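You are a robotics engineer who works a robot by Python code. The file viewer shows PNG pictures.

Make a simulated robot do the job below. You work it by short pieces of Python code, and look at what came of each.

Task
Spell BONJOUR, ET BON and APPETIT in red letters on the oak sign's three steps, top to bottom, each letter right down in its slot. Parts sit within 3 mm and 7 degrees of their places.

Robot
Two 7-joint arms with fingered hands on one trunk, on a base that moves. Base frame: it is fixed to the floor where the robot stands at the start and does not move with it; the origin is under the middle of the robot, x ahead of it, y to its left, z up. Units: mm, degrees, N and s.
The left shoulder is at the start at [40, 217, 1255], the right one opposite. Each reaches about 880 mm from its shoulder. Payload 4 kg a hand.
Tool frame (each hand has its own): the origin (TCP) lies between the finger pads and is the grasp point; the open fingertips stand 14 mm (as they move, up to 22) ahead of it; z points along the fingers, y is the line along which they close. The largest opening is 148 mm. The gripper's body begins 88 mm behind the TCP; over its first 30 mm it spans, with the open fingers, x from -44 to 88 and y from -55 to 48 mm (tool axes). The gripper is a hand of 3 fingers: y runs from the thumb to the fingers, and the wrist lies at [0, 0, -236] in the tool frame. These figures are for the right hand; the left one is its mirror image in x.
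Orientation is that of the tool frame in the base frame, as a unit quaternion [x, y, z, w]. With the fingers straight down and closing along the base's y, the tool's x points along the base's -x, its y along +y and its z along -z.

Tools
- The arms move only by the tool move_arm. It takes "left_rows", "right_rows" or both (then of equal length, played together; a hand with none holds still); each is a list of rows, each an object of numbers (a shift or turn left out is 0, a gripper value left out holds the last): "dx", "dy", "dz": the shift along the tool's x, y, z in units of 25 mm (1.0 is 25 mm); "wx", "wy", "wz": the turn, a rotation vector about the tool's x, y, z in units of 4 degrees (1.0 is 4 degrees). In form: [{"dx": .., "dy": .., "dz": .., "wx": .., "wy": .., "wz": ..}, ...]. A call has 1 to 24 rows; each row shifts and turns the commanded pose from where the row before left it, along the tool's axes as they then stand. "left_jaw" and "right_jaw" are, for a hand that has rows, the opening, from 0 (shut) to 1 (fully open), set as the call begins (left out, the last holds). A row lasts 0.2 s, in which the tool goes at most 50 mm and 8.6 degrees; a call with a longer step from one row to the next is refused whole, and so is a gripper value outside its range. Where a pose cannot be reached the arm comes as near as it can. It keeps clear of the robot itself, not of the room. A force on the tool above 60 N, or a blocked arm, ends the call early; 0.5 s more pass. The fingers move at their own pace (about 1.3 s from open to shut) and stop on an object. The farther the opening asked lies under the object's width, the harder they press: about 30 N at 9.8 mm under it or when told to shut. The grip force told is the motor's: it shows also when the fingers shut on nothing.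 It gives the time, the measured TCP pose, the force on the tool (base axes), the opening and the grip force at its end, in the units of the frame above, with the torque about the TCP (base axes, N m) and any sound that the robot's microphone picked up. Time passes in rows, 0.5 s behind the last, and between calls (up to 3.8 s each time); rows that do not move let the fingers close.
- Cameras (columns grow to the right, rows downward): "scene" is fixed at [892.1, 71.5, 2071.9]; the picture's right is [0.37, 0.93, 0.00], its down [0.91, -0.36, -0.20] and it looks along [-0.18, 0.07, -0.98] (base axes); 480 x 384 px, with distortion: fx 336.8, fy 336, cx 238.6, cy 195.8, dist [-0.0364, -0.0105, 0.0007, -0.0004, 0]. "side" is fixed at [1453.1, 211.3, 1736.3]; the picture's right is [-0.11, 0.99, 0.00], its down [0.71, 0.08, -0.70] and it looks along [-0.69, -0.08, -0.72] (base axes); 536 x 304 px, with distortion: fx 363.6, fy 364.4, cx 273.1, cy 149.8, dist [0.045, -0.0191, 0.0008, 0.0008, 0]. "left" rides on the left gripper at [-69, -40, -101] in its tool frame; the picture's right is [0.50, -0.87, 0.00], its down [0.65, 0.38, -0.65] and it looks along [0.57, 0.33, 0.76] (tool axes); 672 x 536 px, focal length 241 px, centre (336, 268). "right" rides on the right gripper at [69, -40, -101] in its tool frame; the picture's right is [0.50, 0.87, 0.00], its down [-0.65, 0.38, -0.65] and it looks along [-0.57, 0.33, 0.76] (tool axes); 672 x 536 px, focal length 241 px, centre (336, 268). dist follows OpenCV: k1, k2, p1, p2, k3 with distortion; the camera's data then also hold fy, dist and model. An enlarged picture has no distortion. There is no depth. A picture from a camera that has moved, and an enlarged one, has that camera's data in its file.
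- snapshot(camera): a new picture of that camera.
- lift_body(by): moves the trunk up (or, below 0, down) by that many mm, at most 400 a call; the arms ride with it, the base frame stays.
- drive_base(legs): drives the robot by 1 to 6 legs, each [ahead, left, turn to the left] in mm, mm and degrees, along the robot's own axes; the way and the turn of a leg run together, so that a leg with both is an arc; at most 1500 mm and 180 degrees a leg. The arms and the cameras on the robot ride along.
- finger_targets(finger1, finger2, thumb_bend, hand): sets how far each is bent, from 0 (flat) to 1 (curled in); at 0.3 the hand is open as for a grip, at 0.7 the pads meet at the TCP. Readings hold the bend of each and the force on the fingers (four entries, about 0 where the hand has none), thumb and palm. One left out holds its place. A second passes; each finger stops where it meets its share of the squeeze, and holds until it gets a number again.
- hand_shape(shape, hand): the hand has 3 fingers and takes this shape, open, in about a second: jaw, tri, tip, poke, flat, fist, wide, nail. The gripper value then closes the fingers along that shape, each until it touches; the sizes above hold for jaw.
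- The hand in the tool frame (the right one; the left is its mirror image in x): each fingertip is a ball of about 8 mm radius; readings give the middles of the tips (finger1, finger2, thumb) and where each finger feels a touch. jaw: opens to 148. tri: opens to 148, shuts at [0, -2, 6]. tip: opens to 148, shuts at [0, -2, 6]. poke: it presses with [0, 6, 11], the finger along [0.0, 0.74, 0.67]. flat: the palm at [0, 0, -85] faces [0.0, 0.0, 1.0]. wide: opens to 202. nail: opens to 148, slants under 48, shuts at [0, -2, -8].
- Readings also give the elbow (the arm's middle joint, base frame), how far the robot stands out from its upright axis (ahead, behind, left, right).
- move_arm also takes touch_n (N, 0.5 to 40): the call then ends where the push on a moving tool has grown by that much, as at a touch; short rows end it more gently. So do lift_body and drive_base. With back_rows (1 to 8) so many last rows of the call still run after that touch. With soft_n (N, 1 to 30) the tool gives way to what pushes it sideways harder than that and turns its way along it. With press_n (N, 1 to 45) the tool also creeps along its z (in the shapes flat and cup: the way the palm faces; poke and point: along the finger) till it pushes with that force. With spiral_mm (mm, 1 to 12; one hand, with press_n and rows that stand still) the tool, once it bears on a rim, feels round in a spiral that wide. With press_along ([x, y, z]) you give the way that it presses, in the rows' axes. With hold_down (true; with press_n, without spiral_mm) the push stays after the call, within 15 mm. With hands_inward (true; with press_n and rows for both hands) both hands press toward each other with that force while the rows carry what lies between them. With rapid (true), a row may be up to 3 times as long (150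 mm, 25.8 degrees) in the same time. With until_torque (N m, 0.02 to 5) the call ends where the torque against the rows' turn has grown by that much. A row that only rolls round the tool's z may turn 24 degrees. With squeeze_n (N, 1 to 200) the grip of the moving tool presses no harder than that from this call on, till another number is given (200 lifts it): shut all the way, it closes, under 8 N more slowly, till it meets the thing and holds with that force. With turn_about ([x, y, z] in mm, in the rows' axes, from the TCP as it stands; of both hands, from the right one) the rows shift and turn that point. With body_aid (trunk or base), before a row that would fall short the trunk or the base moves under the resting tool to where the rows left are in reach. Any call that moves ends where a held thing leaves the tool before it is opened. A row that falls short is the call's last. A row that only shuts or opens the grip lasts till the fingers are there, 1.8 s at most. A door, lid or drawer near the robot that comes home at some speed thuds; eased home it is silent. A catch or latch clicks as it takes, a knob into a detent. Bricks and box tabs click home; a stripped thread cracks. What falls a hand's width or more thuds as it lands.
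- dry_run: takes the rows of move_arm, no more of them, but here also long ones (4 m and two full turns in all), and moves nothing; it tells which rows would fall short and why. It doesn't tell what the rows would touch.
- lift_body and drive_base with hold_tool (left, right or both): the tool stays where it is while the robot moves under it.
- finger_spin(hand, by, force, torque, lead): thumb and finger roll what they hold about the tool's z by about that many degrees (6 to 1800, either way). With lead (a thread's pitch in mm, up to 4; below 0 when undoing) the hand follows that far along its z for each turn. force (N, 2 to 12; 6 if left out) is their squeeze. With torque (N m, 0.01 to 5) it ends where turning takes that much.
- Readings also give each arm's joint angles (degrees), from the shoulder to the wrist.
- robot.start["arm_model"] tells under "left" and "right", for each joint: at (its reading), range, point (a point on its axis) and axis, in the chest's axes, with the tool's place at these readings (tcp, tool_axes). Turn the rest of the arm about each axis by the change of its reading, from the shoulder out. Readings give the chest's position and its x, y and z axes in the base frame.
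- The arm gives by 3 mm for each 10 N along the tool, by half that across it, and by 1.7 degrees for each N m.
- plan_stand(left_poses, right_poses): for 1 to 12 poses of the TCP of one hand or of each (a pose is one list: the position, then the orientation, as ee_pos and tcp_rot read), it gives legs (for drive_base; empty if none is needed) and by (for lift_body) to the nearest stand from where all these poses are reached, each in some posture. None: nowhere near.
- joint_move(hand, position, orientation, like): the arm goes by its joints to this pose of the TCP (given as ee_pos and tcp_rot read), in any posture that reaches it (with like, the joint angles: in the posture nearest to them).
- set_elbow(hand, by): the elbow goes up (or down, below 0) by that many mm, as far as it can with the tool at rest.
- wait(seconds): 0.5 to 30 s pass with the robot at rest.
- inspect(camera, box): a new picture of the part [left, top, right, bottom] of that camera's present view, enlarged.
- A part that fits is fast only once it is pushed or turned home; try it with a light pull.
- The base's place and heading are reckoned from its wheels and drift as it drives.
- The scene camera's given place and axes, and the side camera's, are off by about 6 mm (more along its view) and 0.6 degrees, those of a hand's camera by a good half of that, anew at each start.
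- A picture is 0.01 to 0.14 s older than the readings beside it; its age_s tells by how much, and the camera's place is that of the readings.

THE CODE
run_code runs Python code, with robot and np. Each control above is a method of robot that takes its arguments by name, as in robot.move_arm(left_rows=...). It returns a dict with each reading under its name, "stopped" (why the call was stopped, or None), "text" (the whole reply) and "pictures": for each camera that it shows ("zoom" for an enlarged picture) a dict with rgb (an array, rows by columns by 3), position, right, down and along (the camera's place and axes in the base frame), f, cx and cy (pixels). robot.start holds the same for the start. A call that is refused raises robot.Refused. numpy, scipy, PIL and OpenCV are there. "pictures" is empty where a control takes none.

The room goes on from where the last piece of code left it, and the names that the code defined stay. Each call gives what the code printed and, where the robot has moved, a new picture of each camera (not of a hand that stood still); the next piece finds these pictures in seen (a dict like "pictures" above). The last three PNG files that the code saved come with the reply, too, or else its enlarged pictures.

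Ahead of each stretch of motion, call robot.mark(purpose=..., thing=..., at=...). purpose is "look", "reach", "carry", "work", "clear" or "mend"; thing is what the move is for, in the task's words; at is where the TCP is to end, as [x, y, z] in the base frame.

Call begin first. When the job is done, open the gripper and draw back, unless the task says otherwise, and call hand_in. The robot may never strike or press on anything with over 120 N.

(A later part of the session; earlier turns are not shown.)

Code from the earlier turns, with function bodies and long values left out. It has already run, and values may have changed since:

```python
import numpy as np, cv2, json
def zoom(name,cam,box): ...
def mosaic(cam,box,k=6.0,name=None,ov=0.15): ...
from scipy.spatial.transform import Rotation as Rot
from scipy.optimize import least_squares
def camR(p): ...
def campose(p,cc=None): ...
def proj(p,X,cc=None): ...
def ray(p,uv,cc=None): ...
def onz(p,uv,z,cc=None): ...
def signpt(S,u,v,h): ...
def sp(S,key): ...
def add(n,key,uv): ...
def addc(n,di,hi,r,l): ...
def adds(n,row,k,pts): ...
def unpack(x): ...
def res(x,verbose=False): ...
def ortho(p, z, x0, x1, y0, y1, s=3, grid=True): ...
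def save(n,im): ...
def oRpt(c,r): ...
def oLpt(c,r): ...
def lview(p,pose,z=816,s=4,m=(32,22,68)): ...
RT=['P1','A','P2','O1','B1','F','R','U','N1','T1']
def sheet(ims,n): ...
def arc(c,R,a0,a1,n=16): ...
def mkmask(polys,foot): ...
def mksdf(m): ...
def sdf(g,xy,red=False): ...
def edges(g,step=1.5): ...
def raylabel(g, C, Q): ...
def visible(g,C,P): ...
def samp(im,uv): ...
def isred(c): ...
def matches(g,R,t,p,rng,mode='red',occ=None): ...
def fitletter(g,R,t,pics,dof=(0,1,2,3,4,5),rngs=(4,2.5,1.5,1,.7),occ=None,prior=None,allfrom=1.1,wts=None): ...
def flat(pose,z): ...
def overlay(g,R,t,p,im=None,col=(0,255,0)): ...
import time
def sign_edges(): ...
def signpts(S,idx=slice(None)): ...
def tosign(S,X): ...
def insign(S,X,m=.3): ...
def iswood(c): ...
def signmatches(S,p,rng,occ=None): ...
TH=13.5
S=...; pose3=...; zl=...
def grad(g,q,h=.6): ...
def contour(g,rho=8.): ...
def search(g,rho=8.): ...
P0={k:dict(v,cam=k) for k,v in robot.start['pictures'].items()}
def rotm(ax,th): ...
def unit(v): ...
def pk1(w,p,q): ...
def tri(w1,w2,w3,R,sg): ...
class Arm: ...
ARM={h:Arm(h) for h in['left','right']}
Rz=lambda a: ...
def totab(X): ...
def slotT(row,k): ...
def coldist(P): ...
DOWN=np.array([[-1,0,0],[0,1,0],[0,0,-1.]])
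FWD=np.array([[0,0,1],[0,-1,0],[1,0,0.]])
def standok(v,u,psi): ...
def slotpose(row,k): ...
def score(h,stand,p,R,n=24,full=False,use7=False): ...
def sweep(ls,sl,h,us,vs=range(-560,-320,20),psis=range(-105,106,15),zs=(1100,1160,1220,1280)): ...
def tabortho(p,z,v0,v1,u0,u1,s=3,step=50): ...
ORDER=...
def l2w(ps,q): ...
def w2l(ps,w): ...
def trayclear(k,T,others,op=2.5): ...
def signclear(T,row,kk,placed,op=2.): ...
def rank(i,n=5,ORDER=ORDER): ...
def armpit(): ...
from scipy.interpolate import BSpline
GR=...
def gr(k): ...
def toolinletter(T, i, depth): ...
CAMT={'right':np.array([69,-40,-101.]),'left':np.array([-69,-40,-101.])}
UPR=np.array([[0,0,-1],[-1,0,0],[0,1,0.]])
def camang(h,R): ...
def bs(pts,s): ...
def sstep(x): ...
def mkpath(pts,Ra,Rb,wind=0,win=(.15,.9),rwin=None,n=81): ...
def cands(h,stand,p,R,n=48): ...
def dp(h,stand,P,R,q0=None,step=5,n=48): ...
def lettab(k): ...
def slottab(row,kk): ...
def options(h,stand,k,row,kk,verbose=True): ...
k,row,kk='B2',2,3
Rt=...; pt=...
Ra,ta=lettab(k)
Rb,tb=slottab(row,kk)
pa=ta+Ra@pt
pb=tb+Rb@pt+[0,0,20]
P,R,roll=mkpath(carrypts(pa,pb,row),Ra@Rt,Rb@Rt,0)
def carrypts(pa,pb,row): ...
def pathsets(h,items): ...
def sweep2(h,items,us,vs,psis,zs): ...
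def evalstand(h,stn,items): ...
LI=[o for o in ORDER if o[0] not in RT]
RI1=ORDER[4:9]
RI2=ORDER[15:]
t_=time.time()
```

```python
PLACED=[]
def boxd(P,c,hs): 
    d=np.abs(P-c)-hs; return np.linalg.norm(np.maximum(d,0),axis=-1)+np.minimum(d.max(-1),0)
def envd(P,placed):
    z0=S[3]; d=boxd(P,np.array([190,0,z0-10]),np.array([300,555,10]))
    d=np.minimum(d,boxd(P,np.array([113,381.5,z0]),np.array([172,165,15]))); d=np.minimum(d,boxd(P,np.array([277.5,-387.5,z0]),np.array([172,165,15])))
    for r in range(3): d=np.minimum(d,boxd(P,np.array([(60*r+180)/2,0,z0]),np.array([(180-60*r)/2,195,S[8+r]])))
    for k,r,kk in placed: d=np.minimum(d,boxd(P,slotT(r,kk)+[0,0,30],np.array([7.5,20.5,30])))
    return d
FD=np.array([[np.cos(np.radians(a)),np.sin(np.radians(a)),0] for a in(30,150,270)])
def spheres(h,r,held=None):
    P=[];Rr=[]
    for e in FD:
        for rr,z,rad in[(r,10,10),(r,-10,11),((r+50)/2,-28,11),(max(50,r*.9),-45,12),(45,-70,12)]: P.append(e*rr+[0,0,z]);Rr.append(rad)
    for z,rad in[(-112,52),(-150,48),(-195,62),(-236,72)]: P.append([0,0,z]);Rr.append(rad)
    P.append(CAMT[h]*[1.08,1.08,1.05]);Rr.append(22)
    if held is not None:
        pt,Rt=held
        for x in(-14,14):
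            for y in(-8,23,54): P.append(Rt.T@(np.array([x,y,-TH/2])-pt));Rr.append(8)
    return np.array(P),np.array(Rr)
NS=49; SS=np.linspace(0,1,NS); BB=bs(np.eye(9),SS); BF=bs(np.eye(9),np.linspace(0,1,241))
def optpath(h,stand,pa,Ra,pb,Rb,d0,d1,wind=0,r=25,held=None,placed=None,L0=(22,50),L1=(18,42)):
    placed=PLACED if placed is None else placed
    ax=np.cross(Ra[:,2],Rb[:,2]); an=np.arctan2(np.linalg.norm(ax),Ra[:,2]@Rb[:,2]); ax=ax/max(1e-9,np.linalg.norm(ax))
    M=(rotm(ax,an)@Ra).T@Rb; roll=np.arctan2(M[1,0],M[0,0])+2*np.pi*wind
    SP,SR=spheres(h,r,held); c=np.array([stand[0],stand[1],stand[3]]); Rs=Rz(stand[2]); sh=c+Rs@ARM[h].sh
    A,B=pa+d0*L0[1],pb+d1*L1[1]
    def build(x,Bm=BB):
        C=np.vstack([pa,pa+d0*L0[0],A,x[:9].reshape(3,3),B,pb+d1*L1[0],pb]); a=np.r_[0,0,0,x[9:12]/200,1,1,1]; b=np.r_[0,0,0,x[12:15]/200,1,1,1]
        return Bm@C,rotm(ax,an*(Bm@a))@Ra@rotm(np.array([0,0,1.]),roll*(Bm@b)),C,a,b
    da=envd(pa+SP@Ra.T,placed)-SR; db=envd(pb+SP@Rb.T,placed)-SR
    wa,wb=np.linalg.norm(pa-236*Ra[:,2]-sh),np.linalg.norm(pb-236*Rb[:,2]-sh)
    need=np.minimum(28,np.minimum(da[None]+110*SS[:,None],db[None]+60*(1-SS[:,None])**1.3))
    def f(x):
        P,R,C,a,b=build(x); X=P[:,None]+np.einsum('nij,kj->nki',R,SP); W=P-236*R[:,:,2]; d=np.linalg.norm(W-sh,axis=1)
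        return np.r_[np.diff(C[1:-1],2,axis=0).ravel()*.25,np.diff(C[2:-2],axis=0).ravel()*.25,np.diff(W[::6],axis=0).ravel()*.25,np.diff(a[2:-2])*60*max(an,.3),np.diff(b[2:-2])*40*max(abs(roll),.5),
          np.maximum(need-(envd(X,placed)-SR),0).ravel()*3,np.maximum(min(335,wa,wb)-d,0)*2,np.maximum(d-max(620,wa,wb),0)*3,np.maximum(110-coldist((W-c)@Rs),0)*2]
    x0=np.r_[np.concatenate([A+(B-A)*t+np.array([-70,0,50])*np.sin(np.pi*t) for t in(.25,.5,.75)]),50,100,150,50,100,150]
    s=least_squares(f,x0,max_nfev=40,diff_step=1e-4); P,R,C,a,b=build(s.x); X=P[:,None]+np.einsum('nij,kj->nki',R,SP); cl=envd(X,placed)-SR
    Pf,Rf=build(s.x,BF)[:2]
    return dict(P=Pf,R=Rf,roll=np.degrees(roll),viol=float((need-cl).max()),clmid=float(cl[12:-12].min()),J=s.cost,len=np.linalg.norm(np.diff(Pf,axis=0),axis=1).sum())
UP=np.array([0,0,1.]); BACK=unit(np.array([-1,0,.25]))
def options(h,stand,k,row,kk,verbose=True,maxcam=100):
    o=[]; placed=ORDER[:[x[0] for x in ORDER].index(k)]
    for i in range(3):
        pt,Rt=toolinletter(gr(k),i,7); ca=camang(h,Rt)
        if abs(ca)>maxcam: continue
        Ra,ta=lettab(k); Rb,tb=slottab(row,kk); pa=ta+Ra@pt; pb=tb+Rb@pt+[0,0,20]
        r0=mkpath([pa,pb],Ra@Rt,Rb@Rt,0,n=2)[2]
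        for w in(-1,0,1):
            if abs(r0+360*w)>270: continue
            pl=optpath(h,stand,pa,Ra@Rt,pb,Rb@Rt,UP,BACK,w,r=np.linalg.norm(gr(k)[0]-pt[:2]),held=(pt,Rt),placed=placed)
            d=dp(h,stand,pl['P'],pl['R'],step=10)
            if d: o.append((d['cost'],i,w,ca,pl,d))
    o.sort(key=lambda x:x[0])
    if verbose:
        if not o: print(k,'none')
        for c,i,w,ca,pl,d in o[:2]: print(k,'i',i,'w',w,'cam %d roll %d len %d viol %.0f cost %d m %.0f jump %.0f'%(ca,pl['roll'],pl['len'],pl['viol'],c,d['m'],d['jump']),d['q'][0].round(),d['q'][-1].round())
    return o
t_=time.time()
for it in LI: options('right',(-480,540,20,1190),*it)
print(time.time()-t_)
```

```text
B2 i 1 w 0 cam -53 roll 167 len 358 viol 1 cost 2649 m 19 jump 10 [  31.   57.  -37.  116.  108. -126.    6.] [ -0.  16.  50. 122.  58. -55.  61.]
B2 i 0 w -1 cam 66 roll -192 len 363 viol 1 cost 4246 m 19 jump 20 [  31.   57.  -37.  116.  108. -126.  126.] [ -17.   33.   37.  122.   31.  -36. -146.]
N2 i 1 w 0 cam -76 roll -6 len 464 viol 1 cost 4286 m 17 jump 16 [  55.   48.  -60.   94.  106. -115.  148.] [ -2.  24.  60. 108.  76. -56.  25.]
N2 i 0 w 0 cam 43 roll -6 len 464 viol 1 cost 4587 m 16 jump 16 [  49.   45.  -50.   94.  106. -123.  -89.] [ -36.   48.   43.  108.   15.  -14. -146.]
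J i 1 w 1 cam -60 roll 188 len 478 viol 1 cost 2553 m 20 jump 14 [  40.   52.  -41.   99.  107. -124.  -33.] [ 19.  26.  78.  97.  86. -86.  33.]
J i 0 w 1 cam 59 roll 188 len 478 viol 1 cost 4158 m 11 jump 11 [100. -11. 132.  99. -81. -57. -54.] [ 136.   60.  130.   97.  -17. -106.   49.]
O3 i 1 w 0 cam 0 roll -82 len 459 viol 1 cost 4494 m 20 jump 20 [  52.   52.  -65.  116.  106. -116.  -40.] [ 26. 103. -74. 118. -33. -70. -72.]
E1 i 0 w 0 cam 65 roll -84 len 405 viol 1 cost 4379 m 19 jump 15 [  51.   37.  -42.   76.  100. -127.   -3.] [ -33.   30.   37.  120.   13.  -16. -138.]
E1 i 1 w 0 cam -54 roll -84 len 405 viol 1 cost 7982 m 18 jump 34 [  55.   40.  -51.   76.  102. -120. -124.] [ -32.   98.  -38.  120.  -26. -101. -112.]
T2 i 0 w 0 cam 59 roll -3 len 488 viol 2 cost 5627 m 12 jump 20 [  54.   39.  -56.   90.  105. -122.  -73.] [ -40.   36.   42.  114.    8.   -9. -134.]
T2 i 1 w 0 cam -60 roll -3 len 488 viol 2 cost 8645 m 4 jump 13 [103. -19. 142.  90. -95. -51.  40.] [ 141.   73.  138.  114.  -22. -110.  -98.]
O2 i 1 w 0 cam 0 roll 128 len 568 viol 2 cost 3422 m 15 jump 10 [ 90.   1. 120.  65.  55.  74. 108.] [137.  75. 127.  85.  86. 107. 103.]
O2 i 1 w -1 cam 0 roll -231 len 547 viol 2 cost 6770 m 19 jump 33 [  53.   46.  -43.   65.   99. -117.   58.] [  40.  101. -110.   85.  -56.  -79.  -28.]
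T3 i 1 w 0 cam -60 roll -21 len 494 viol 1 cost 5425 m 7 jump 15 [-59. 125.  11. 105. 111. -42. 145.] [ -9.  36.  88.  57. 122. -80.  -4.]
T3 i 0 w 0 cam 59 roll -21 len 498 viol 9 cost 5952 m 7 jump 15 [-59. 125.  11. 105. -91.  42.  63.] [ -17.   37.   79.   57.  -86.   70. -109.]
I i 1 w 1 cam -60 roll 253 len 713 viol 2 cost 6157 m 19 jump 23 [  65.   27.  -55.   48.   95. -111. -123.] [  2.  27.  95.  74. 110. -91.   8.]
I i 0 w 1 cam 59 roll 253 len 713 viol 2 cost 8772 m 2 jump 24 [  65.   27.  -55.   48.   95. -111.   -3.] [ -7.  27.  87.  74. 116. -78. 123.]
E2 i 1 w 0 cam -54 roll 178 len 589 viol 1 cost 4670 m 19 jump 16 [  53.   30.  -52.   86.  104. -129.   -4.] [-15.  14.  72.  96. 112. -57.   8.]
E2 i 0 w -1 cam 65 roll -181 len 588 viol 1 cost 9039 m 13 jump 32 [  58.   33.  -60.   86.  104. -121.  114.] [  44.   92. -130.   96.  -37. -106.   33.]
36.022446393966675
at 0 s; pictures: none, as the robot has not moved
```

```python
def torows(p0,R0,Ps,Rs):
    rows=[];p,R=p0,R0
    for q,Q in zip(Ps,Rs):
        d=R.T@(q-p)/25; w=np.degrees(Rot.from_matrix(R.T@Q).as_rotvec())/4
        rows.append(dict(zip(['dx','dy','dz','wx','wy','wz'],[float(x) for x in np.r_[d,w]]))); p,R=q,Q
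    return rows
def resample(P,R,mm=42,deg=8.2,n=None,ease=True):
    dp_=np.linalg.norm(np.diff(P,axis=0),axis=1); da=np.degrees(Rot.from_matrix(np.swapaxes(R[:-1],1,2)@R[1:]).magnitude())
    w=np.maximum(dp_/mm,da/deg); c=np.r_[0,np.cumsum(w)]
    if ease:
        L=np.r_[0,np.cumsum(dp_)]; e=np.minimum(L[1:],L[-1]-L[:-1]); w=np.maximum(w,dp_/np.minimum(mm,10+e*.7)); c=np.r_[0,np.cumsum(w)]
    n=n or int(np.ceil(c[-1])); s=np.interp(np.arange(1,n+1)/n*c[-1],c,np.arange(len(P)))
    from scipy.spatial.transform import Slerp
    return np.stack([np.interp(s,np.arange(len(P)),P[:,i]) for i in range(3)],1),Slerp(np.arange(len(P)),Rot.from_matrix(R))(np.clip(s,0,len(P)-1)).as_matrix()
def virt(stand,P,R):
    Rs=Rz(stand[2]); return (P-[stand[0],stand[1],stand[3]])@Rs+[6,1,1255],Rs.T@R
stn=(-480,540,20,1190); o=options('right',stn,'B2',2,3); pl=o[0][4]
Pv,Rv=virt(stn,pl['P'],pl['R']); Pr,Rr=resample(Pv,Rv,n=20)
p0=np.array(robot.start['right_ee_pos']);R0=Rot.from_quat(robot.start['right_tcp_rot']).as_matrix()
r=robot.dry_run(right_rows=torows(p0,R0,np.vstack([Pv[:1],Pr]),np.concatenate([Rv[:1],Rr])))
print({k:v for k,v in r.items() if k!='pictures'})
r=robot.plan_stand(right_poses=[list(p)+list(Rot.from_matrix(q).as_quat()) for p,q in zip(Pr[::2],Rr[::2])]); print({k:v for k,v in r.items() if k!='pictures'})
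print(len(resample(Pv,Rv)[0]))
```

```text
B2 i 1 w 0 cam -53 roll 167 len 358 viol 1 cost 2649 m 19 jump 10 [  31.   57.  -37.  116.  108. -126.    6.] [ -0.  16.  50. 122.  58. -55.  61.]
B2 i 0 w -1 cam 66 roll -192 len 363 viol 1 cost 4246 m 19 jump 20 [  31.   57.  -37.  116.  108. -126.  126.] [ -17.   33.   37.  122.   31.  -36. -146.]
{'stopped': None, 'text': 'right hand would fall short: row 8, 13, 14, 15, 16, 17, 18, 19 (row 8: joint 7 at its end (1 is at the shoulder); short by 7.0 mm and 3.0 degrees; another posture of the arm reaches the last pose; with body_aid the robot looks for a place from which the rows are in reach)\nright fingertips at the last pose, as now bent (base frame): [[445.0, -584.0, 1161.0], [426.0, -636.0, 1030.0], [474.0, -503.0, 1048.0]]', 'right hand would fall short': 'row 8, 13, 14, 15, 16, 17, 18, 19 (row 8: joint 7 at its end (1 is at the shoulder); short by 7.0 mm and 3.0 degrees; another posture of the arm reaches the last pose; with body_aid the robot looks for a place from which the rows are in reach)', 'right fingertips at the last pose, as now bent (base frame)': [[445.0, -584.0, 1161.0], [426.0, -636.0, 1030.0], [474.0, -503.0, 1048.0]]}
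{'stopped': None, 'text': 'legs: []\nby: 0.0', 'legs': [], 'by': 0.0}
26
at 0 s; pictures: scene, side
```

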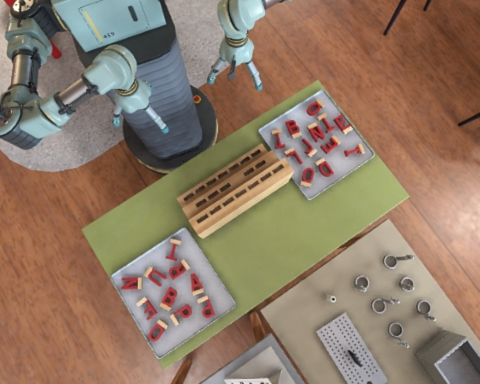

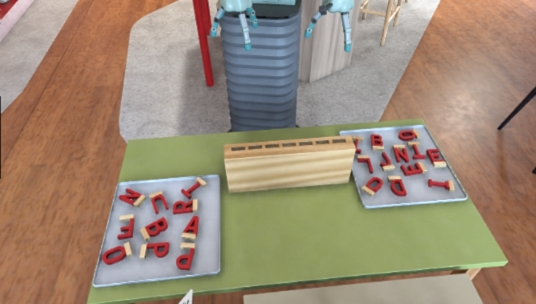

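```python
t_=time.time()
for it in LI: options('left',(-520,150,-15,1140),*it)
print(time.time()-t_)
```

```text
B2 i 0 w 0 cam -52 roll 167 len 337 viol 0 cost 1289 m 20 jump 9 [  72.   58.  -81.  106.  113. -105.   76.] [  75.   31.  -96.  116.   29. -126.  -45.]
B2 i 2 w 0 cam 67 roll 167 len 337 viol 0 cost 1343 m 20 jump 7 [  91.   57. -108.  106.  112.  -88.  -50.] [  88.   29. -113.  116.   41. -131. -148.]
N2 i 0 w 0 cam -75 roll -6 len 461 viol 0 cost 1642 m 18 jump 9 [  58.   51.  -53.   81.  111. -122.  -92.] [  67.   16.  -83.  103.   21. -123.  -36.]
N2 i 2 w 0 cam 44 roll -6 len 461 viol 0 cost 17063 m -11 jump 17 [  61.   -7.   57.   81.    2. -143.   82.] [ 43.   6. -51. 103. -12. -98. 164.]
J i 2 w 1 cam 60 roll 188 len 480 viol 1 cost 1178 m 24 jump 9 [  88.   50. -103.   86.  116.  -90.  -34.] [  89.    3. -110.   91.   49. -128. -144.]
J i 0 w 1 cam -59 roll 188 len 480 viol 1 cost 1178 m 24 jump 9 [  88.   50. -103.   86.  116.  -90.   86.] [  89.    3. -110.   91.   49. -128.  -24.]
O3 i 2 w 0 cam 0 roll -82 len 454 viol 1 cost 47589 m 1 jump 212 [  90.   69. -106.  106. -120.   89. -116.] [  96.   19. -119.  111.   53. -133.  -73.]
E1 i 2 w 0 cam 65 roll -84 len 390 viol 1 cost 3882 m 11 jump 17 [  61.   38.  -39.   58.   99. -128.   37.] [  32.   18.  -55.  118.  -14. -103.  150.]
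E1 i 0 w 0 cam -54 roll -84 len 390 viol 1 cost 9411 m 2 jump 21 [  55.   27.   -8.   58.  144.  148. -143.] [ 54.  26. -84. 118.  98. 131.  32.]
T2 i 0 w 0 cam -59 roll -3 len 478 viol 2 cost 4738 m 5 jump 12 [  76.   59.  -84.   77.  115. -100. -121.] [  98.    1. -137.  112.   80. -151.   26.]
T2 i 2 w 0 cam 60 roll -3 len 478 viol 2 cost 45983 m 0 jump 344 [  56.   54.  -48.   77.  110. -121.  127.] [  98.    1. -137.  112.   80. -151.  -94.]
O2 i 2 w 0 cam 0 roll 128 len 569 viol 2 cost 3675 m 14 jump 12 [  78.   28.  -79.   41.  112. -105.  -50.] [  80.   -9. -111.   82.   51. -137.  -77.]
O2 i 2 w -1 cam 0 roll -231 len 548 viol 1 cost 41274 m 0 jump 330 [ 84.  28. -95.  41. 122. -96. -53.] [  80.   -9. -111.   82.   51. -137.  -77.]
T3 i 0 w 0 cam -59 roll -21 len 493 viol 1 cost 8045 m -4 jump 13 [  84.   43.  -96.   93.  114.  -96. -106.] [  62.  -23. -105.   59.   29. -128.  -29.]
T3 i 2 w 0 cam 60 roll -21 len 498 viol 8 cost 55853 m -4 jump 214 [  96.   40. -116.   93. -109.   80.  -98.] [  62.  -23. -105.   58.   29. -128. -149.]
I none
E2 i 2 w 0 cam 65 roll 178 len 588 viol 1 cost 6142 m 1 jump 10 [  73.   63.  -80.   73.  115. -101.  -72.] [  87.  -15. -141.   97.   95. -160.  -86.]
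E2 i 0 w 0 cam -54 roll 178 len 588 viol 1 cost 6145 m 1 jump 10 [  73.   63.  -80.   72.  115. -101.   48.] [  87.  -15. -141.   97.   95. -160.   34.]
36.800341844558716
at 0 s; pictures: none, as the robot has not moved
```

```python
t_=time.time()
for it in RI1: options('left',(-390,-700,-35,1130),*it)
for it in RI2: options('left',(-400,-520,-45,1110),*it)
print(time.time()-t_)
```

```text
R i 2 w 0 cam 76 roll -88 len 375 viol 1 cost 1972 m 20 jump 9 [ -11.   69.   26.   87.  114. -129.   25.] [-25.  25. 102. 109. 103. -71.  28.]
R i 0 w 0 cam -43 roll -88 len 375 viol 1 cost 4140 m 11 jump 10 [ -24.   77.   27.   87. -139.  112. -115.] [ -25.   25.  102.  109. -116.   71.  -72.]
U i 2 w 0 cam 60 roll 22 len 461 viol 1 cost 3844 m 13 jump 13 [ -17.   78.   18.   93.  115. -111.  153.] [-27.  32. 108.  94. 110. -77.  38.]
U i 0 w 0 cam -59 roll 22 len 461 viol 1 cost 4316 m 11 jump 13 [ -17.   78.   18.   93. -138.  111.   21.] [ -27.   32.  108.   94. -114.   77.  -66.]
O1 i 2 w 0 cam 0 roll -68 len 692 viol 2 cost 6341 m 10 jump 18 [  62.   47.  -32.   44.   93. -123.  113.] [-29.  37. 111.  85. 113. -80.  93.]
B1 i 0 w -1 cam -52 roll -240 len 581 viol 2 cost 3837 m 20 jump 16 [  24.   65.   -3.   74.  109. -132.    2.] [-29.  30. 115.  74. 123. -87. 131.]
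B1 i 2 w -1 cam 67 roll -240 len 581 viol 2 cost 3838 m 20 jump 16 [  24.   65.   -3.   74.  109. -132. -118.] [-29.  30. 115.  74. 123. -87.  11.]
N1 i 2 w 0 cam 76 roll -122 len 469 viol 1 cost 2992 m 19 jump 13 [   5.   69.   -0.  114.  119. -130.   26.] [-15.  20. 114. 102. 115. -92.  18.]
N1 i 0 w 0 cam -43 roll -122 len 469 viol 1 cost 5735 m 8 jump 22 [ -35.  103.   10.  114. -110.   73.  -95.] [ -20.   18.  110.  102. -113.   84.  -93.]
T1 i 2 w 0 cam 60 roll -47 len 504 viol 2 cost 58940 m 8 jump 171 [  73.    7.   87.  115.  -32. -127.  -17.] [  -9.    7.  136.  115.  126. -109.   42.]
T1 i 0 w 0 cam -59 roll -47 len 504 viol 2 cost 79594 m 2 jump 183 [  57.  101.  -74.  115. -116.   86.  -13.] [  -9.    7.  136.  115. -124.  109.  -89.]
A i 0 w 0 cam -59 roll 164 len 707 viol 3 cost 55678 m 6 jump 186 [ 72.  20.  83.  85.  63. 127.  63.] [ -45.   19.  119.   60.  -87.   86. -107.]
A i 0 w -1 cam -59 roll -195 len 757 viol 4 cost 59844 m 2 jump 174 [  77.   19.   87.   85.  -37. -118.  -34.] [-45.  19. 119.  60. 143. -86. 123.]
P2 i 2 w 0 cam 99 roll 89 len 740 viol 2 cost 58812 m 9 jump 171 [  83.   20.   90.   59.  -49. -107.  110.] [-27.  10. 126.  91. 128. -91. -18.]
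P2 i 0 w 0 cam -20 roll 89 len 740 viol 2 cost 82427 m 0 jump 211 [ 89.  21. 102.  59.  55.  96. -13.] [ -27.   10.  126.   91. -105.   91. -132.]
P1 i 2 w 0 cam 99 roll -10 len 800 viol 4 cost 56183 m 8 jump 168 [  81.   39.   87.   27.  -46. -107.   22.] [-34.  15. 125.  77. 132. -90. -25.]
P1 i 0 w 0 cam -20 roll -10 len 800 viol 4 cost 56763 m 5 jump 168 [  81.   39.   87.   27.  -46. -107.  142.] [-38.  12. 120.  77. 136. -84.  91.]
43.475276708602905
at 0 s; pictures: none, as the robot has not moved
```

```python
def score2(h,stand,p,R,n=36):
    c=np.array([stand[0],stand[1],stand[3]]); Rs=Rz(stand[2]); pc=Rs.T@(p-c); A=ARM[h]
    d=np.linalg.norm(pc+Rs.T@R@A.wt-A.sh)
    if d>642 or d<290: return -99
    Q,E,W=A.ik(pc,Rs.T@R,n); ok=(Q[:,2]<-10)&(Q[:,5]<0); Q,E=Q[ok],E[ok]
    if len(Q)==0: return -99
    jm=np.minimum(Q-A.lim[:,0],A.lim[:,1]-Q); jm[:,3]=np.minimum(150-Q[:,3],Q[:,3]-15); jm=jm[:,:6].min(1)
    ts=np.linspace(0,1,5)[None,:,None]; F=E[:,None]*(1-ts)+W*ts; U=A.sh+(E[:,None]-A.sh)*(.5+.5*ts); Hn=W+(pc-W)*ts[0]
    cm=np.minimum(np.minimum(coldist(F).min(1)-65,coldist(U).min(1)-60),coldist(Hn).min()-60)
    Fw=np.concatenate([F,U],1)@Rs.T+c
    tm=(np.hypot(np.maximum(-110-Fw[...,0],0),np.maximum(Fw[...,2]-815,0))-65).min(1)
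    sm=(np.linalg.norm(np.maximum(np.abs(Fw-[141,0,900])-[7,173,120],0),axis=-1)-65).min(1)
    return np.minimum(np.minimum(jm,cm/2.5),np.minimum(tm,sm)/2).max()
def endposes(k,row,kk,h):
    i=min(range(3),key=lambda i:abs(camang(h,toolinletter(gr(k),i,7)[1]))); pt,Rt=toolinletter(gr(k),i,7)
    Ra,ta=lettab(k); Rb,tb=slottab(row,kk); return ta+Ra@pt,tb+Rb@pt+[0,0,10]
STL=[(v,u,psi,z) for v in range(-620,-330,30) for u in range(-120,561,60) for psi in range(-90,16,15) for z in(1090,1150,1210,1270) if standok(v,u,psi)]
print(len(STL)); MAP={}
def domap(items):
    for k,row,kk in items:
        h='right' if k in RT else 'left'; sg=-1 if k in RT else 1; pa,pb=endposes(k,row,kk,h); a=[];b=[]
        for v,u,psi,z in STL:
            stn=(v,sg*u,sg*psi,z); sh=np.array([v,sg*u,z])+Rz(sg*psi)@ARM[h].sh
            ok=np.linalg.norm(pa+[0,0,236]-sh)<642 and np.linalg.norm(pb-[236,0,0]-sh)<642
            x=score2(h,stn,pb,FWD,24) if ok else -99; b.append(x); a.append(score2(h,stn,pa,DOWN,24) if x>0 else -99)
        MAP[k]=np.minimum(a,b); j=np.argsort(-MAP[k])[:4]; print(k,(MAP[k]>10).sum(),[(round(MAP[k][i]),STL[i]) for i in j],round(time.time()-t_))
t_=time.time(); domap(ORDER[4:9]+ORDER[15:])
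```

```text
3552
R 654 [(42, (-530, 420, -75, 1270)), (38, (-530, 300, -45, 1210)), (38, (-530, 480, -75, 1270)), (37, (-500, 420, -75, 1270))] 9
U 751 [(42, (-560, 540, -75, 1150)), (41, (-560, 480, -75, 1210)), (40, (-560, 360, -60, 1210)), (39, (-560, 420, -75, 1270))] 24
O1 76 [(28, (-440, 540, -90, 1210)), (26, (-440, 540, -60, 1150)), (25, (-440, 540, -75, 1210)), (25, (-440, 540, -60, 1090))] 27
B1 200 [(29, (-500, 540, -75, 1210)), (27, (-470, 540, -90, 1210)), (27, (-500, 480, -75, 1210)), (26, (-440, 540, -90, 1210))] 32
N1 656 [(37, (-530, 240, -45, 1270)), (37, (-590, 540, -75, 1210)), (37, (-590, 540, -75, 1270)), (37, (-620, 540, -75, 1270))] 47
T1 532 [(37, (-590, 180, -60, 1270)), (36, (-620, 420, -75, 1210)), (35, (-590, 120, -45, 1210)), (35, (-620, 300, -60, 1210))] 65
A 137 [(30, (-530, 420, -90, 1150)), (28, (-500, 420, -90, 1150)), (25, (-500, 180, -90, 1270)), (24, (-530, 360, -90, 1210))] 73
P2 25 [(21, (-440, 540, -90, 1150)), (19, (-470, 480, -75, 1150)), (19, (-410, 540, -90, 1150)), (17, (-470, 540, -90, 1090))] 77
P1 5 [(14, (-410, 480, -90, 1150)), (13, (-410, 420, -90, 1210)), (12, (-410, 360, -90, 1270)), (11, (-410, 300, -90, 1270))] 79
at 0 s; pictures: none, as the robot has not moved
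```

```python
t_=time.time(); domap(LI)
def common(ks):
    m=np.min([MAP[k] for k in ks],0); j=np.argsort(-m)[:6]; print(ks,[(round(m[i]),STL[i]) for i in j])
for ks in(['B2','N2','J','O3'],['R','U'],['R','U','O1'],['R','U','O1','B1','N1'],['O1','B1','N1'],['E1','T2','O2'],['E1','T2','O2','T3','I','E2'],['T3','I','E2'],['T1','A'],['A','P2','P1'],['T1','A','P2','P1']): common(ks)
```

```text
B2 1699 [(54, (-620, 120, -30, 1270)), (53, (-620, 60, -15, 1210)), (53, (-590, 0, -15, 1270)), (52, (-620, 180, -30, 1210))] 33
N2 1380 [(50, (-620, 180, -45, 1210)), (49, (-620, 300, -60, 1270)), (48, (-620, 480, -75, 1210)), (48, (-590, 180, -45, 1270))] 59
J 1382 [(50, (-620, 420, -75, 1210)), (49, (-620, 240, -60, 1210)), (49, (-620, 60, -30, 1150)), (49, (-620, 120, -30, 1150))] 86
O3 1576 [(52, (-620, 120, -30, 1270)), (51, (-620, 180, -30, 1210)), (51, (-620, 60, -15, 1150)), (51, (-620, 60, -15, 1210))] 112
E1 800 [(38, (-560, 180, -45, 1270)), (38, (-620, 480, -75, 1210)), (38, (-620, 540, -75, 1210)), (38, (-590, 480, -75, 1270))] 132
T2 914 [(44, (-620, 180, -45, 1210)), (42, (-590, 120, -45, 1270)), (42, (-590, 120, -30, 1210)), (42, (-620, 180, -30, 1150))] 154
O2 681 [(34, (-620, 420, -75, 1090)), (34, (-590, 360, -60, 1150)), (34, (-620, 480, -90, 1090)), (34, (-530, 480, -90, 1210))] 173
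T3 597 [(32, (-620, -120, -15, 1090)), (32, (-620, -120, -15, 1150)), (32, (-590, 60, -75, 1270)), (32, (-590, -60, -45, 1210))] 188
I 243 [(33, (-560, 420, -90, 1210)), (32, (-590, 420, -90, 1210)), (32, (-560, 360, -90, 1210)), (31, (-530, 480, -90, 1150))] 196
E2 514 [(35, (-620, 420, -90, 1270)), (35, (-620, 480, -90, 1210)), (35, (-590, 420, -90, 1270)), (35, (-590, 480, -90, 1270))] 211
['B2', 'N2', 'J', 'O3'] [(41, (-620, 120, -45, 1270)), (40, (-620, 240, -45, 1150)), (40, (-620, 120, -30, 1150)), (40, (-590, 120, -30, 1210)), (40, (-620, 180, -45, 1210)), (39, (-590, 360, -75, 1270))]
['R', 'U'] [(38, (-530, 420, -75, 1270)), (38, (-530, 480, -75, 1270)), (36, (-560, 360, -60, 1210)), (36, (-530, 360, -60, 1270)), (36, (-560, 480, -75, 1210)), (36, (-530, 300, -60, 1270))]
['R', 'U', 'O1'] [(24, (-440, 540, -75, 1210)), (20, (-410, 360, -75, 1270)), (20, (-410, 480, -75, 1270)), (19, (-410, 360, -60, 1270)), (19, (-410, 540, -75, 1270)), (19, (-440, 480, -60, 1210))]
['R', 'U', 'O1', 'B1', 'N1'] [(18, (-440, 540, -75, 1210)), (16, (-440, 540, -75, 1270)), (15, (-440, 540, -90, 1270)), (14, (-410, 360, -75, 1270)), (14, (-410, 540, -75, 1270)), (13, (-410, 420, -75, 1270))]
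['O1', 'B1', 'N1'] [(20, (-410, 540, -90, 1270)), (18, (-440, 540, -75, 1210)), (17, (-440, 480, -75, 1270)), (16, (-440, 540, -75, 1270)), (16, (-410, 480, -90, 1270)), (15, (-440, 540, -90, 1270))]
['E1', 'T2', 'O2'] [(32, (-590, 240, -60, 1210)), (32, (-590, 300, -60, 1270)), (32, (-590, 360, -60, 1210)), (31, (-590, 300, -60, 1210)), (30, (-620, 360, -75, 1210)), (30, (-560, 360, -75, 1270))]
['E1', 'T2', 'O2', 'T3', 'I', 'E2'] [(22, (-590, 300, -75, 1210)), (21, (-530, 180, -75, 1270)), (20, (-560, 240, -75, 1270)), (20, (-530, 300, -75, 1270)), (20, (-590, 240, -60, 1150)), (19, (-530, 240, -75, 1270))]
['T3', 'I', 'E2'] [(23, (-590, 360, -75, 1150)), (22, (-560, 300, -75, 1210)), (22, (-530, 180, -75, 1270)), (22, (-560, 240, -75, 1270)), (22, (-620, 360, -75, 1090)), (22, (-590, 300, -75, 1210))]
['T1', 'A'] [(21, (-530, 300, -75, 1270)), (20, (-500, 300, -75, 1270)), (20, (-530, 240, -75, 1270)), (20, (-500, 360, -90, 1270)), (19, (-530, 300, -90, 1270)), (19, (-530, 240, -75, 1210))]
['A', 'P2', 'P1'] [(12, (-410, 360, -90, 1270)), (9, (-410, 420, -90, 1210)), (7, (-410, 300, -90, 1270)), (5, (-380, 360, -90, 1270)), (4, (-410, 360, -90, 1210)), (3, (-410, 300, -75, 1270))]
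['T1', 'A', 'P2', 'P1'] [(7, (-410, 360, -90, 1270)), (3, (-410, 300, -90, 1270)), (-99, (-350, 300, 0, 1090)), (-99, (-350, 300, 0, 1150)), (-99, (-350, 300, 0, 1210)), (-99, (-350, 300, 0, 1270))]
at 0 s; pictures: none, as the robot has not moved
```

```python
t_=time.time()
for stn in[(-590,100,-30,1220),(-560,40,-20,1200)]:
    print(stn)
    for it in LI[:4]: options('left',stn,*it)
stn=(-440,-520,75,1220); print(stn)
for it in RI1: options('right',stn,*it)
print(time.time()-t_)
```

```text
(-590, 100, -30, 1220)
B2 i 0 w 0 cam -52 roll 167 len 337 viol 0 cost 1231 m 21 jump 8 [ 36.  73. -52.  93. 103. -91.  54.] [  60.   55.  -90.  112.    9. -109.  -46.]
B2 i 2 w 0 cam 67 roll 167 len 337 viol 0 cost 1562 m 21 jump 12 [ 52.  76. -73.  93. 104. -84. -67.] [  78.   53. -115.  112.   20. -117. -149.]
N2 i 0 w 0 cam -75 roll -6 len 461 viol 0 cost 1456 m 23 jump 9 [  30.   49.   -1.   62.   86. -125. -118.] [ 32.  30. -41. 103. -15. -89. -65.]
N2 i 2 w 0 cam 44 roll -6 len 461 viol 0 cost 2373 m 18 jump 10 [  30.   46.    6.   62.   82. -129.  122.] [ 24.  17. -21. 103. -27. -72. 154.]
J i 0 w 1 cam -59 roll 188 len 480 viol 1 cost 1409 m 25 jump 9 [ 52.  65. -64.  72. 106. -92.  70.] [  72.   31.  -98.   95.   25. -120.  -34.]
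J i 2 w 1 cam 60 roll 188 len 480 viol 1 cost 1469 m 25 jump 9 [ 52.  65. -64.  72. 106. -92. -50.] [  77.   30. -106.   95.   32. -122. -146.]
O3 i 2 w 0 cam 0 roll -82 len 455 viol 1 cost 5772 m 3 jump 12 [   2.   54.   14.   90.   99. -130.  105.] [ 19.   5.   0. 110. -24. -57. 168.]
(-560, 40, -20, 1200)
B2 i 0 w 0 cam -52 roll 167 len 337 viol 0 cost 1296 m 20 jump 7 [ 53.  70. -68.  92. 106. -93.  50.] [  65.   53.  -94.  116.    7. -104.  -49.]
B2 i 2 w 0 cam 67 roll 167 len 337 viol 0 cost 1741 m 19 jump 11 [ 67.  71. -87.  92. 107. -86. -72.] [  82.   50. -118.  116.   16. -112. -153.]
N2 i 0 w 0 cam -75 roll -6 len 461 viol 0 cost 1637 m 20 jump 10 [  40.   47.  -11.   59.   87. -126. -122.] [ 35.  29. -46. 109. -12. -89. -68.]
N2 i 2 w 0 cam 44 roll -6 len 461 viol 0 cost 2397 m 18 jump 11 [  40.   43.   -4.   59.   83. -131.  118.] [ 25.  16. -27. 109. -21. -72. 149.]
J i 0 w 1 cam -59 roll 188 len 480 viol 1 cost 1456 m 22 jump 9 [  56.   59.  -61.   71.  106. -101.   68.] [  70.   28.  -93.  102.   21. -118.  -42.]
J i 2 w 1 cam 60 roll 188 len 480 viol 1 cost 1535 m 22 jump 8 [ 63.  61. -74.  71. 109. -94. -54.] [  81.   26. -109.  102.   33. -123. -146.]
O3 i 2 w 0 cam 0 roll -82 len 454 viol 1 cost 5201 m 5 jump 11 [  14.   54.    3.   87.  102. -132.  101.] [ 19.   4.  -5. 115. -14. -59. 162.]
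(-440, -520, 75, 1220)
R i 0 w 0 cam 76 roll -88 len 375 viol 1 cost 6831 m 5 jump 10 [ 53.  12.  80.  86.  82. 129.  43.] [ 25.  22. -24. 103.  68. 130.  32.]
R i 1 w 0 cam -43 roll -88 len 375 viol 1 cost 6834 m 5 jump 10 [ 53.  12.  80.  86.  82. 129. -77.] [ 25.  22. -24. 103.  68. 130. -88.]
U i 0 w 0 cam 59 roll 22 len 461 viol 1 cost 7528 m 2 jump 13 [ 51.  13.  82.  92.  80. 133. -93.] [ 37.  21. -32.  89.  72. 133.  20.]
U i 1 w 0 cam -60 roll 22 len 461 viol 1 cost 10049 m 2 jump 14 [  51.   13.   82.   92.   -2. -133.   65.] [  32.    8.  -13.   89.  -40. -108.  157.]
O1 i 1 w 0 cam 0 roll -68 len 690 viol 2 cost 6007 m 6 jump 12 [ 43.  50.  88.  44. 100. 114. -46.] [ 42.  17. -32.  79.  75. 128. -34.]
B1 i 1 w -1 cam -53 roll -240 len 581 viol 2 cost 10345 m -0 jump 14 [ 50.  25.  80.  73.  88. 127.  67.] [ 46.  13. -52.  62.  77. 141. -76.]
B1 i 0 w -1 cam 66 roll -240 len 581 viol 2 cost 10642 m -2 jump 18 [  50.   25.   80.   73.   -2. -127.   98.] [  46.   13.  -52.   62.    7. -141.  -26.]
N1 i 0 w 0 cam 76 roll -122 len 469 viol 1 cost 11354 m -6 jump 12 [ 52.  15.  99. 112.  76. 131.  41.] [ 24.  16. -33.  92.  60. 137.  39.]
N1 i 1 w 0 cam -43 roll -122 len 469 viol 1 cost 11358 m -6 jump 12 [ 52.  15.  99. 112.  76. 131. -79.] [ 24.  16. -33.  92.  60. 137. -81.]
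30.765323877334595
at 0 s; pictures: none, as the robot has not moved
```

```python
def jpath(h,stand,qa,qb,n=41):
    c=np.array([stand[0],stand[1],stand[3]]); Rs=Rz(stand[2]); o=[ARM[h].fk(np.array(qa)*(1-s)+np.array(qb)*s) for s in np.linspace(0,1,n)]
    return np.array([Rs@x[0]+c for x in o]),np.array([Rs@x[1] for x in o]),np.array([x[2]@Rs.T+c for x in o])
def linedev(P):
    d=P[-1]-P[0]; t=np.clip((P-P[0])@d/(d@d),0,1); return np.linalg.norm(P-P[0]-t[:,None]*d,axis=1).max()
stn=(-590,100,-30,1220); h='left'
for i in(0,2):
    pt,Rt=toolinletter(gr('B2'),i,7); Ra,ta=lettab('B2'); Rb,tb=slottab(2,3)
    Q,m,E=cands(h,stn,ta+Ra@pt+[0,0,120],Ra@Rt,72)
    for br in(-1,1):
        ok=(Q[:,5]*br>0)&(m>15)
        if not ok.any(): print(i,br,'none'); continue
        j=np.where(ok)[0][np.abs(Q[ok,:3]-[70,70,-80]).sum(1).argmin()]; P,R,J=jpath(h,stn,ARM[h].q0,Q[j]); print('reach',i,br,Q[j].round(),round(linedev(P)),P[::8].round().tolist())
        if br>0:
            Q2,m2,E2=cands(h,stn,tb+Rb@pt+[-20,0,30],Rb@Rt,72); ok=(Q2[:,5]<0)&(m2>15); j2=np.where(ok)[0][np.abs(Q2[ok,:3]-[70,55,-95]).sum(1).argmin()]
            P,R,J=jpath(h,stn,Q[j],Q2[j2]); print('carry',Q2[j2].round(),round(linedev(P)),P[::5].round().tolist())
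```

```text
reach 0 -1 [  70.   81.  -75.  100.  119. -104.   62.] 306 [[-151.0, 167.0, 1123.0], [-221.0, 60.0, 1166.0], [-134.0, -11.0, 1293.0], [87.0, 50.0, 1268.0], [151.0, 209.0, 1066.0], [4.0, 346.0, 943.0]]
reach 0 1 [ 65.   1.  70. 100.  51. 149.  38.] 356 [[-151.0, 167.0, 1123.0], [-290.0, 137.0, 1237.0], [-357.0, 244.0, 1349.0], [-265.0, 409.0, 1357.0], [-87.0, 468.0, 1193.0], [4.0, 346.0, 943.0]]
carry [  68.   56. -101.  117.   17. -118.  -37.] 628 [[4.0, 346.0, 943.0], [-28.0, 498.0, 1127.0], [-75.0, 501.0, 1385.0], [-114.0, 325.0, 1577.0], [-107.0, 69.0, 1592.0], [-41.0, -112.0, 1436.0], [48.0, -125.0, 1222.0], [108.0, -2.0, 1070.0], [107.0, 151.0, 1025.0]]
reach 2 -1 [  70.   81.  -75.  100.  119. -104.  -58.] 306 [[-151.0, 167.0, 1123.0], [-221.0, 60.0, 1165.0], [-134.0, -11.0, 1293.0], [87.0, 50.0, 1268.0], [151.0, 209.0, 1066.0], [4.0, 346.0, 943.0]]
reach 2 1 [  70.   81.  -75.  100. -126.  104.   57.] 44 [[-151.0, 167.0, 1123.0], [-115.0, 172.0, 1093.0], [-78.0, 191.0, 1058.0], [-44.0, 227.0, 1019.0], [-16.0, 279.0, 979.0], [4.0, 346.0, 943.0]]
carry [  74.   55. -109.  117.   21. -121. -152.] 150 [[4.0, 346.0, 943.0], [14.0, 233.0, 933.0], [13.0, 126.0, 957.0], [21.0, 50.0, 1003.0], [48.0, 15.0, 1047.0], [85.0, 21.0, 1066.0], [115.0, 56.0, 1057.0], [123.0, 106.0, 1036.0], [107.0, 151.0, 1025.0]]
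at 0 s; pictures: none, as the robot has not moved
```

```python
cp=totab(np.array(robot.start['chest position'])); print(cp)
def options(h,stand,k,row,kk,verbose=True,maxcam=100,maxroll=300):
    o=[]; placed=ORDER[:[x[0] for x in ORDER].index(k)]
    for i in range(3):
        pt,Rt=toolinletter(gr(k),i,7); ca=camang(h,Rt)
        if abs(ca)>maxcam: continue
        Ra,ta=lettab(k); Rb,tb=slottab(row,kk); pa=ta+Ra@pt; pb=tb+Rb@pt+[0,0,20]
        r0=mkpath([pa,pb],Ra@Rt,Rb@Rt,0,n=2)[2]
        for w in(-1,0,1):
            if abs(r0+360*w)>maxroll: continue
            pl=optpath(h,stand,pa,Ra@Rt,pb,Rb@Rt,UP,BACK,w,r=np.linalg.norm(gr(k)[0]-pt[:2]),held=(pt,Rt),placed=placed)
            d=dp(h,stand,pl['P'],pl['R'],step=10)
            if d: o.append((d['cost'],i,w,ca,pl,d))
    o.sort(key=lambda x:x[0])
    if verbose:
        if not o: print(k,'none')
        for c,i,w,ca,pl,d in o[:2]: print(k,'i',i,'w',w,'cam %d roll %d len %d viol %.0f cost %d m %.0f jump %.0f'%(ca,pl['roll'],pl['len'],pl['viol'],c,d['m'],d['jump']),d['q'][0].round(),d['q'][-1].round())
    return o
for z in(1160,1210):
    print(z)
    for it in LI[:4]+[('O2',2,2)]: options('left',(cp[0],cp[1],-S[2],z),*it)
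```

```text
[-550.08  -16.61 1255.  ]
1160
B2 i 0 w 0 cam -52 roll 167 len 337 viol 0 cost 1307 m 20 jump 7 [  58.   66.  -63.   87.  111. -105.   46.] [ 63.  54. -84. 118.   5. -91. -63.]
B2 i 2 w -1 cam 67 roll -192 len 336 viol 0 cost 2039 m 20 jump 14 [  38.   56.  -28.   87.  109. -130.  -67.] [ 33.  44. -41. 118.  -2. -77. 144.]
N2 i 0 w 0 cam -75 roll -6 len 461 viol 0 cost 1727 m 20 jump 9 [  56.   46.  -29.   49.   92. -122. -129.] [ 44.  33. -56. 113.  -1. -91. -65.]
N2 i 2 w 0 cam 44 roll -6 len 461 viol 0 cost 2343 m 20 jump 11 [  53.   41.  -13.   49.   82. -130.  110.] [ 32.  22. -34. 113.  -9. -78. 151.]
J i 0 w 1 cam -59 roll 188 len 480 viol 1 cost 1473 m 21 jump 8 [  67.   55.  -69.   64.  110. -105.   61.] [  75.   29.  -95.  108.   22. -114.  -45.]
J i 2 w 1 cam 60 roll 188 len 480 viol 1 cost 1629 m 21 jump 8 [ 73.  56. -80.  64. 114. -99. -61.] [  87.   26. -111.  108.   32. -118. -150.]
O3 i 2 w 1 cam 0 roll 277 len 454 viol 0 cost 1965 m 20 jump 12 [ 58.  72. -66.  80. 112. -99.  86.] [  79.   47. -101.  118.   16. -104. -105.]
O3 i 2 w 0 cam 0 roll -82 len 454 viol 1 cost 4401 m 7 jump 10 [  31.   59.  -16.   80.  107. -128.   95.] [ 25.  11. -11. 118.  -2. -67. 165.]
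O2 none
1210
B2 i 0 w 0 cam -52 roll 167 len 337 viol 0 cost 1064 m 23 jump 8 [ 59.  64. -73.  84. 106. -93.  40.] [ 64.  52. -93. 113.  -1. -92. -54.]
B2 i 2 w -1 cam 67 roll -192 len 337 viol 0 cost 1782 m 23 jump 14 [  31.   49.  -18.   84.   99. -129.  -73.] [ 27.  41. -40. 113. -12. -70. 146.]
N2 i 0 w 0 cam -75 roll -6 len 461 viol 0 cost 1630 m 23 jump 10 [  53.   43.  -27.   43.   84. -113. -138.] [ 38.  32. -54. 108. -11. -84. -64.]
N2 i 2 w 0 cam 44 roll -6 len 461 viol 0 cost 2128 m 19 jump 10 [  51.   36.   -4.   43.   67. -121.   99.] [ 26.  20. -33. 108. -18. -69. 153.]
J i 0 w 1 cam -59 roll 188 len 480 viol 1 cost 1412 m 23 jump 9 [ 61.  52. -65.  60. 105. -99.  56.] [  68.   28.  -94.  104.   14. -110.  -46.]
J i 2 w 1 cam 60 roll 188 len 480 viol 1 cost 1570 m 22 jump 8 [ 66.  53. -76.  60. 108. -94. -65.] [  79.   26. -110.  104.   25. -116. -150.]
O3 i 2 w 1 cam 0 roll 277 len 455 viol 0 cost 1850 m 21 jump 12 [ 49.  69. -60.  76. 107. -93.  82.] [  71.   46.  -98.  113.    9. -102. -104.]
O3 i 2 w 0 cam 0 roll -82 len 455 viol 1 cost 4144 m 7 jump 9 [  26.   52.   -8.   76.   96. -127.   88.] [ 19.   9. -10. 113. -10. -56. 165.]
O2 none
at 0 s; pictures: none, as the robot has not moved
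```

```python
ST=dict(robot.start); DR=np.zeros(4)  # drift: world = Rz(DR[3]) @ odo + DR[:3]
LOG=[]
def upd(r):
    for k,v in r.items():
        if k!='pictures': ST[k]=v
    return r
def o2t(p,R=None,dr=None):
    dr=DR if dr is None else dr; M=Rz(-S[2])@Rz(dr[3]); q=Rz(-S[2])@(Rz(dr[3])@np.array(p,float)+dr[:3]-[S[0],S[1],0])
    return q if R is None else (q,M@R)
def t2o(p,R=None):
    q=(np.array(p,float)@Rz(S[2]).T+[S[0],S[1],0]-DR[:3])@Rz(DR[3])
    return q if R is None else (q,Rz(S[2]-DR[3])@R)
def tool_o(h): return np.array(ST[h+'_ee_pos'],float),Rot.from_quat(ST[h+'_tcp_rot']).as_matrix()
def tool(h): return o2t(*tool_o(h))
def stand():
    p,R=o2t(ST['chest position'],np.array(ST['chest axes']).T); return (p[0],p[1],np.degrees(np.arctan2(R[1,0],R[0,0])),p[2])
def mark(purpose,thing,p): robot.mark(purpose=purpose,thing=thing,at=[float(round(x,1)) for x in t2o(p)])
def show(h,r=None):
    p,R=tool(h); T=np.array(ST[h+'_fingertips'])
    print(h,'t',ST['t'],'stop',ST.get('stopped'),'p',p.round(1),'z',R[:,2].round(3),'F',ST[h+'_wrist_force'],'gap',ST[h+'_finger_gap'],'grip',ST[h+'_gripper_force'],'ff',ST[h+'_finger forces'],'\n   tips',T.tolist(),'r',np.linalg.norm(T[:,:2],axis=1).round(1),'q',np.round(ST[h+'_joint angles']),'elb',o2t(ST[h+'_elbow']).round())
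    if r is not None:
        for k in r:
            if k not in robot.start and k!='pictures': print('   ',k,':',r[k])
def rowsto(h,P,R):
    Po,Ro=t2o(P,np.array(R)); return torows(*tool_o(h),Po,Ro)
def dry(h,rows):
    r=robot.dry_run(**{h+'_rows':rows}); s=[v for k,v in r.items() if 'short' in k]; return s[0] if s else None
def drypath(h,P,R):
    Pr,Rr=resample(P,R); 
    if len(Pr)>24: Pr,Rr=resample(P,R,n=24,ease=False)
    return dry(h,rowsto(h,Pr,Rr))
def move(h,rows,jaw=None,**kw):
    a={h+'_rows':rows}
    if jaw is not None: a[h+'_jaw']=float(jaw)
    r=upd(robot.move_arm(**a,**kw)); LOG.append((h,r.get('text'))); return r
def runpath(h,P,R,jaw=None,**kw):
    Pr,Rr=resample(P,R); rows=rowsto(h,Pr,Rr); n=len(rows); k=int(np.ceil(n/24)); cut=np.linspace(0,n,k+1).round().astype(int)
    for a,b in zip(cut[:-1],cut[1:]):
        r=move(h,rows[a:b],jaw,**kw)
        if r['stopped']: break
    p,Q=tool(h); print('rows',n,'err',(p-P[-1]).round(1),np.degrees(Rot.from_matrix(Q@R[-1].T).as_rotvec()).round(2)); return r
def jawfor(r): return (2*r-16)/148
h='left'; pt,Rt=toolinletter(gr('B2'),2,7); Ra,ta=lettab('B2'); ph=ta+Ra@pt+[0,0,55]
mark('reach','letter B',ph)
r=upd(robot.hand_shape(shape='tri',hand='left')); show(h,r)
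r=upd(robot.lift_body(by=-50)); show(h,r)
p0,R0=tool(h); P,R,roll=mkpath([p0,p0*.5+ph*.5+[0,0,20],ph+[0,0,70],ph],R0,Ra@Rt,0,win=(0,.85)); print(roll,drypath(h,P,R))
```

```text
left t 0.9 stop None p [-149.1  181.3 1150.7] z [-0. -0. -1.] F [-0.2, 0.1, 0.5] gap 147.8 grip 0.0 ff [0.0, 0.0, 0.0, 0.0, 0.0, 0.0] 
   tips [[-71.4, 41.0, 7.1], [71.3, 41.9, 5.3], [0.2, -81.7, 6.3]] r [82.3 82.7 81.7] q [ 110.   61.  -85.  128. -113.  126.  -65.] elb [-220.  445. 1327.]
left t 2.2 stop None p [-150.   181.4 1103.7] z [-0. -0. -1.] F [0.5, 0.0, -0.7] gap 147.8 grip 0.1 ff [0.1, 0.0, 0.0, 0.0, 0.0, 0.0] 
   tips [[-71.4, 41.0, 7.1], [71.3, 41.9, 5.3], [0.2, -81.7, 6.3]] r [82.3 82.7 81.7] q [ 110.   61.  -85.  128. -113.  127.  -65.] elb [-220.  442. 1275.]
-143.20532017071625 None
at 2 s; pictures: scene, right, left, side
```

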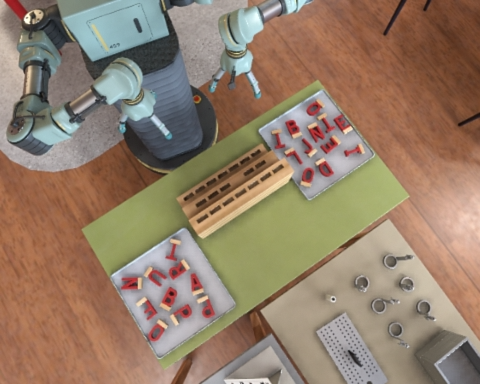

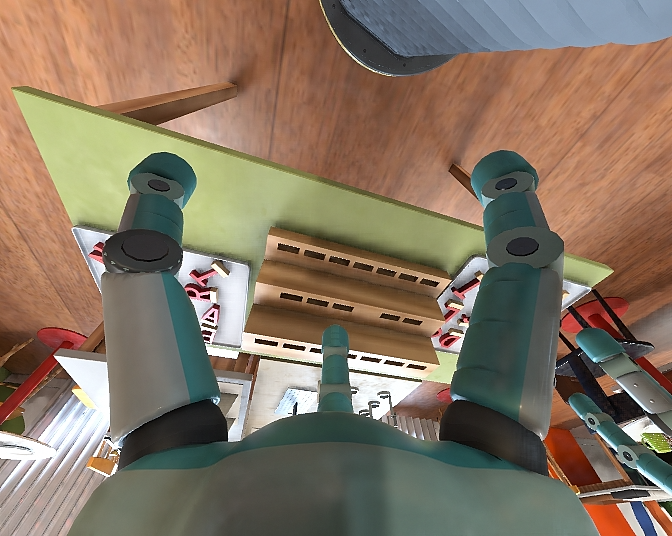

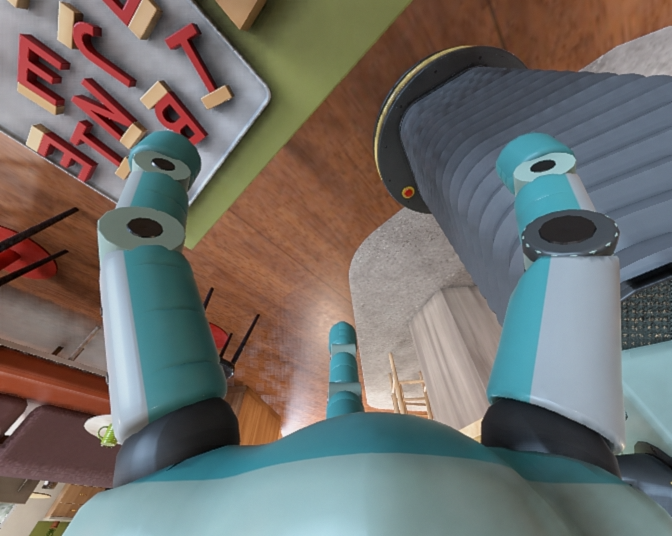

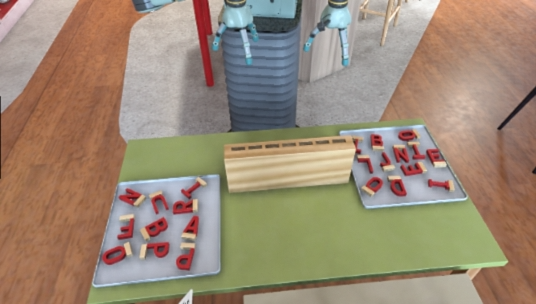

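```python
RAW=[]
def toworld(p,dr=None):
    dr=DR if dr is None else dr; M=Rz(dr[3]); o=p['odo']
    p['position']=M@o['position']+dr[:3]
    for k in('right','down','along'): p[k]=M@o[k]
    return p
def handpic(h,box=(0,0,672,430),k=3.0):
    m=mosaic(h,box,k=k,ov=.08); m['cam']=h; m['odo']={a:np.array(m[a],float) for a in('position','right','down','along')}
    m['tool']=tool_o(h); m['tips']=np.array(ST[h+'_fingertips']); return toworld(m)
cl1=handpic('left',(0,0,290,215),4.5); cr1=handpic('right',(60,200,520,380),5)
r=runpath(h,P,R,jaw=jawfor(38)); show(h,r)
cl2=handpic('left'); save('a',cv2.resize(cl2['rgb'],None,fx=.7,fy=.7))
```

```text
rows 20 err [ 0.4 -0.5  0. ] [-0.    0.   -0.04]
left t 7.3 stop None p [  4.  345.2 877.5] z [ 0.  0. -1.] F [-0.3, -0.2, 0.1] gap 58.6 grip 0.0 ff [0.1, 0.0, 0.0, 0.0, 0.1, 0.1] 
   tips [[-33.6, 18.4, 5.9], [33.3, 19.0, 5.4], [-0.2, -37.2, 5.2]] r [38.3 38.3 37.2] q [  69.   68.  -77.   89. -129.  100.   43.] elb [-248.  471. 1150.]
    left joints allow a turn about the tool's z of : [220.0, -150.0]
at 7 s; pictures: scene, left, side, a.png
```

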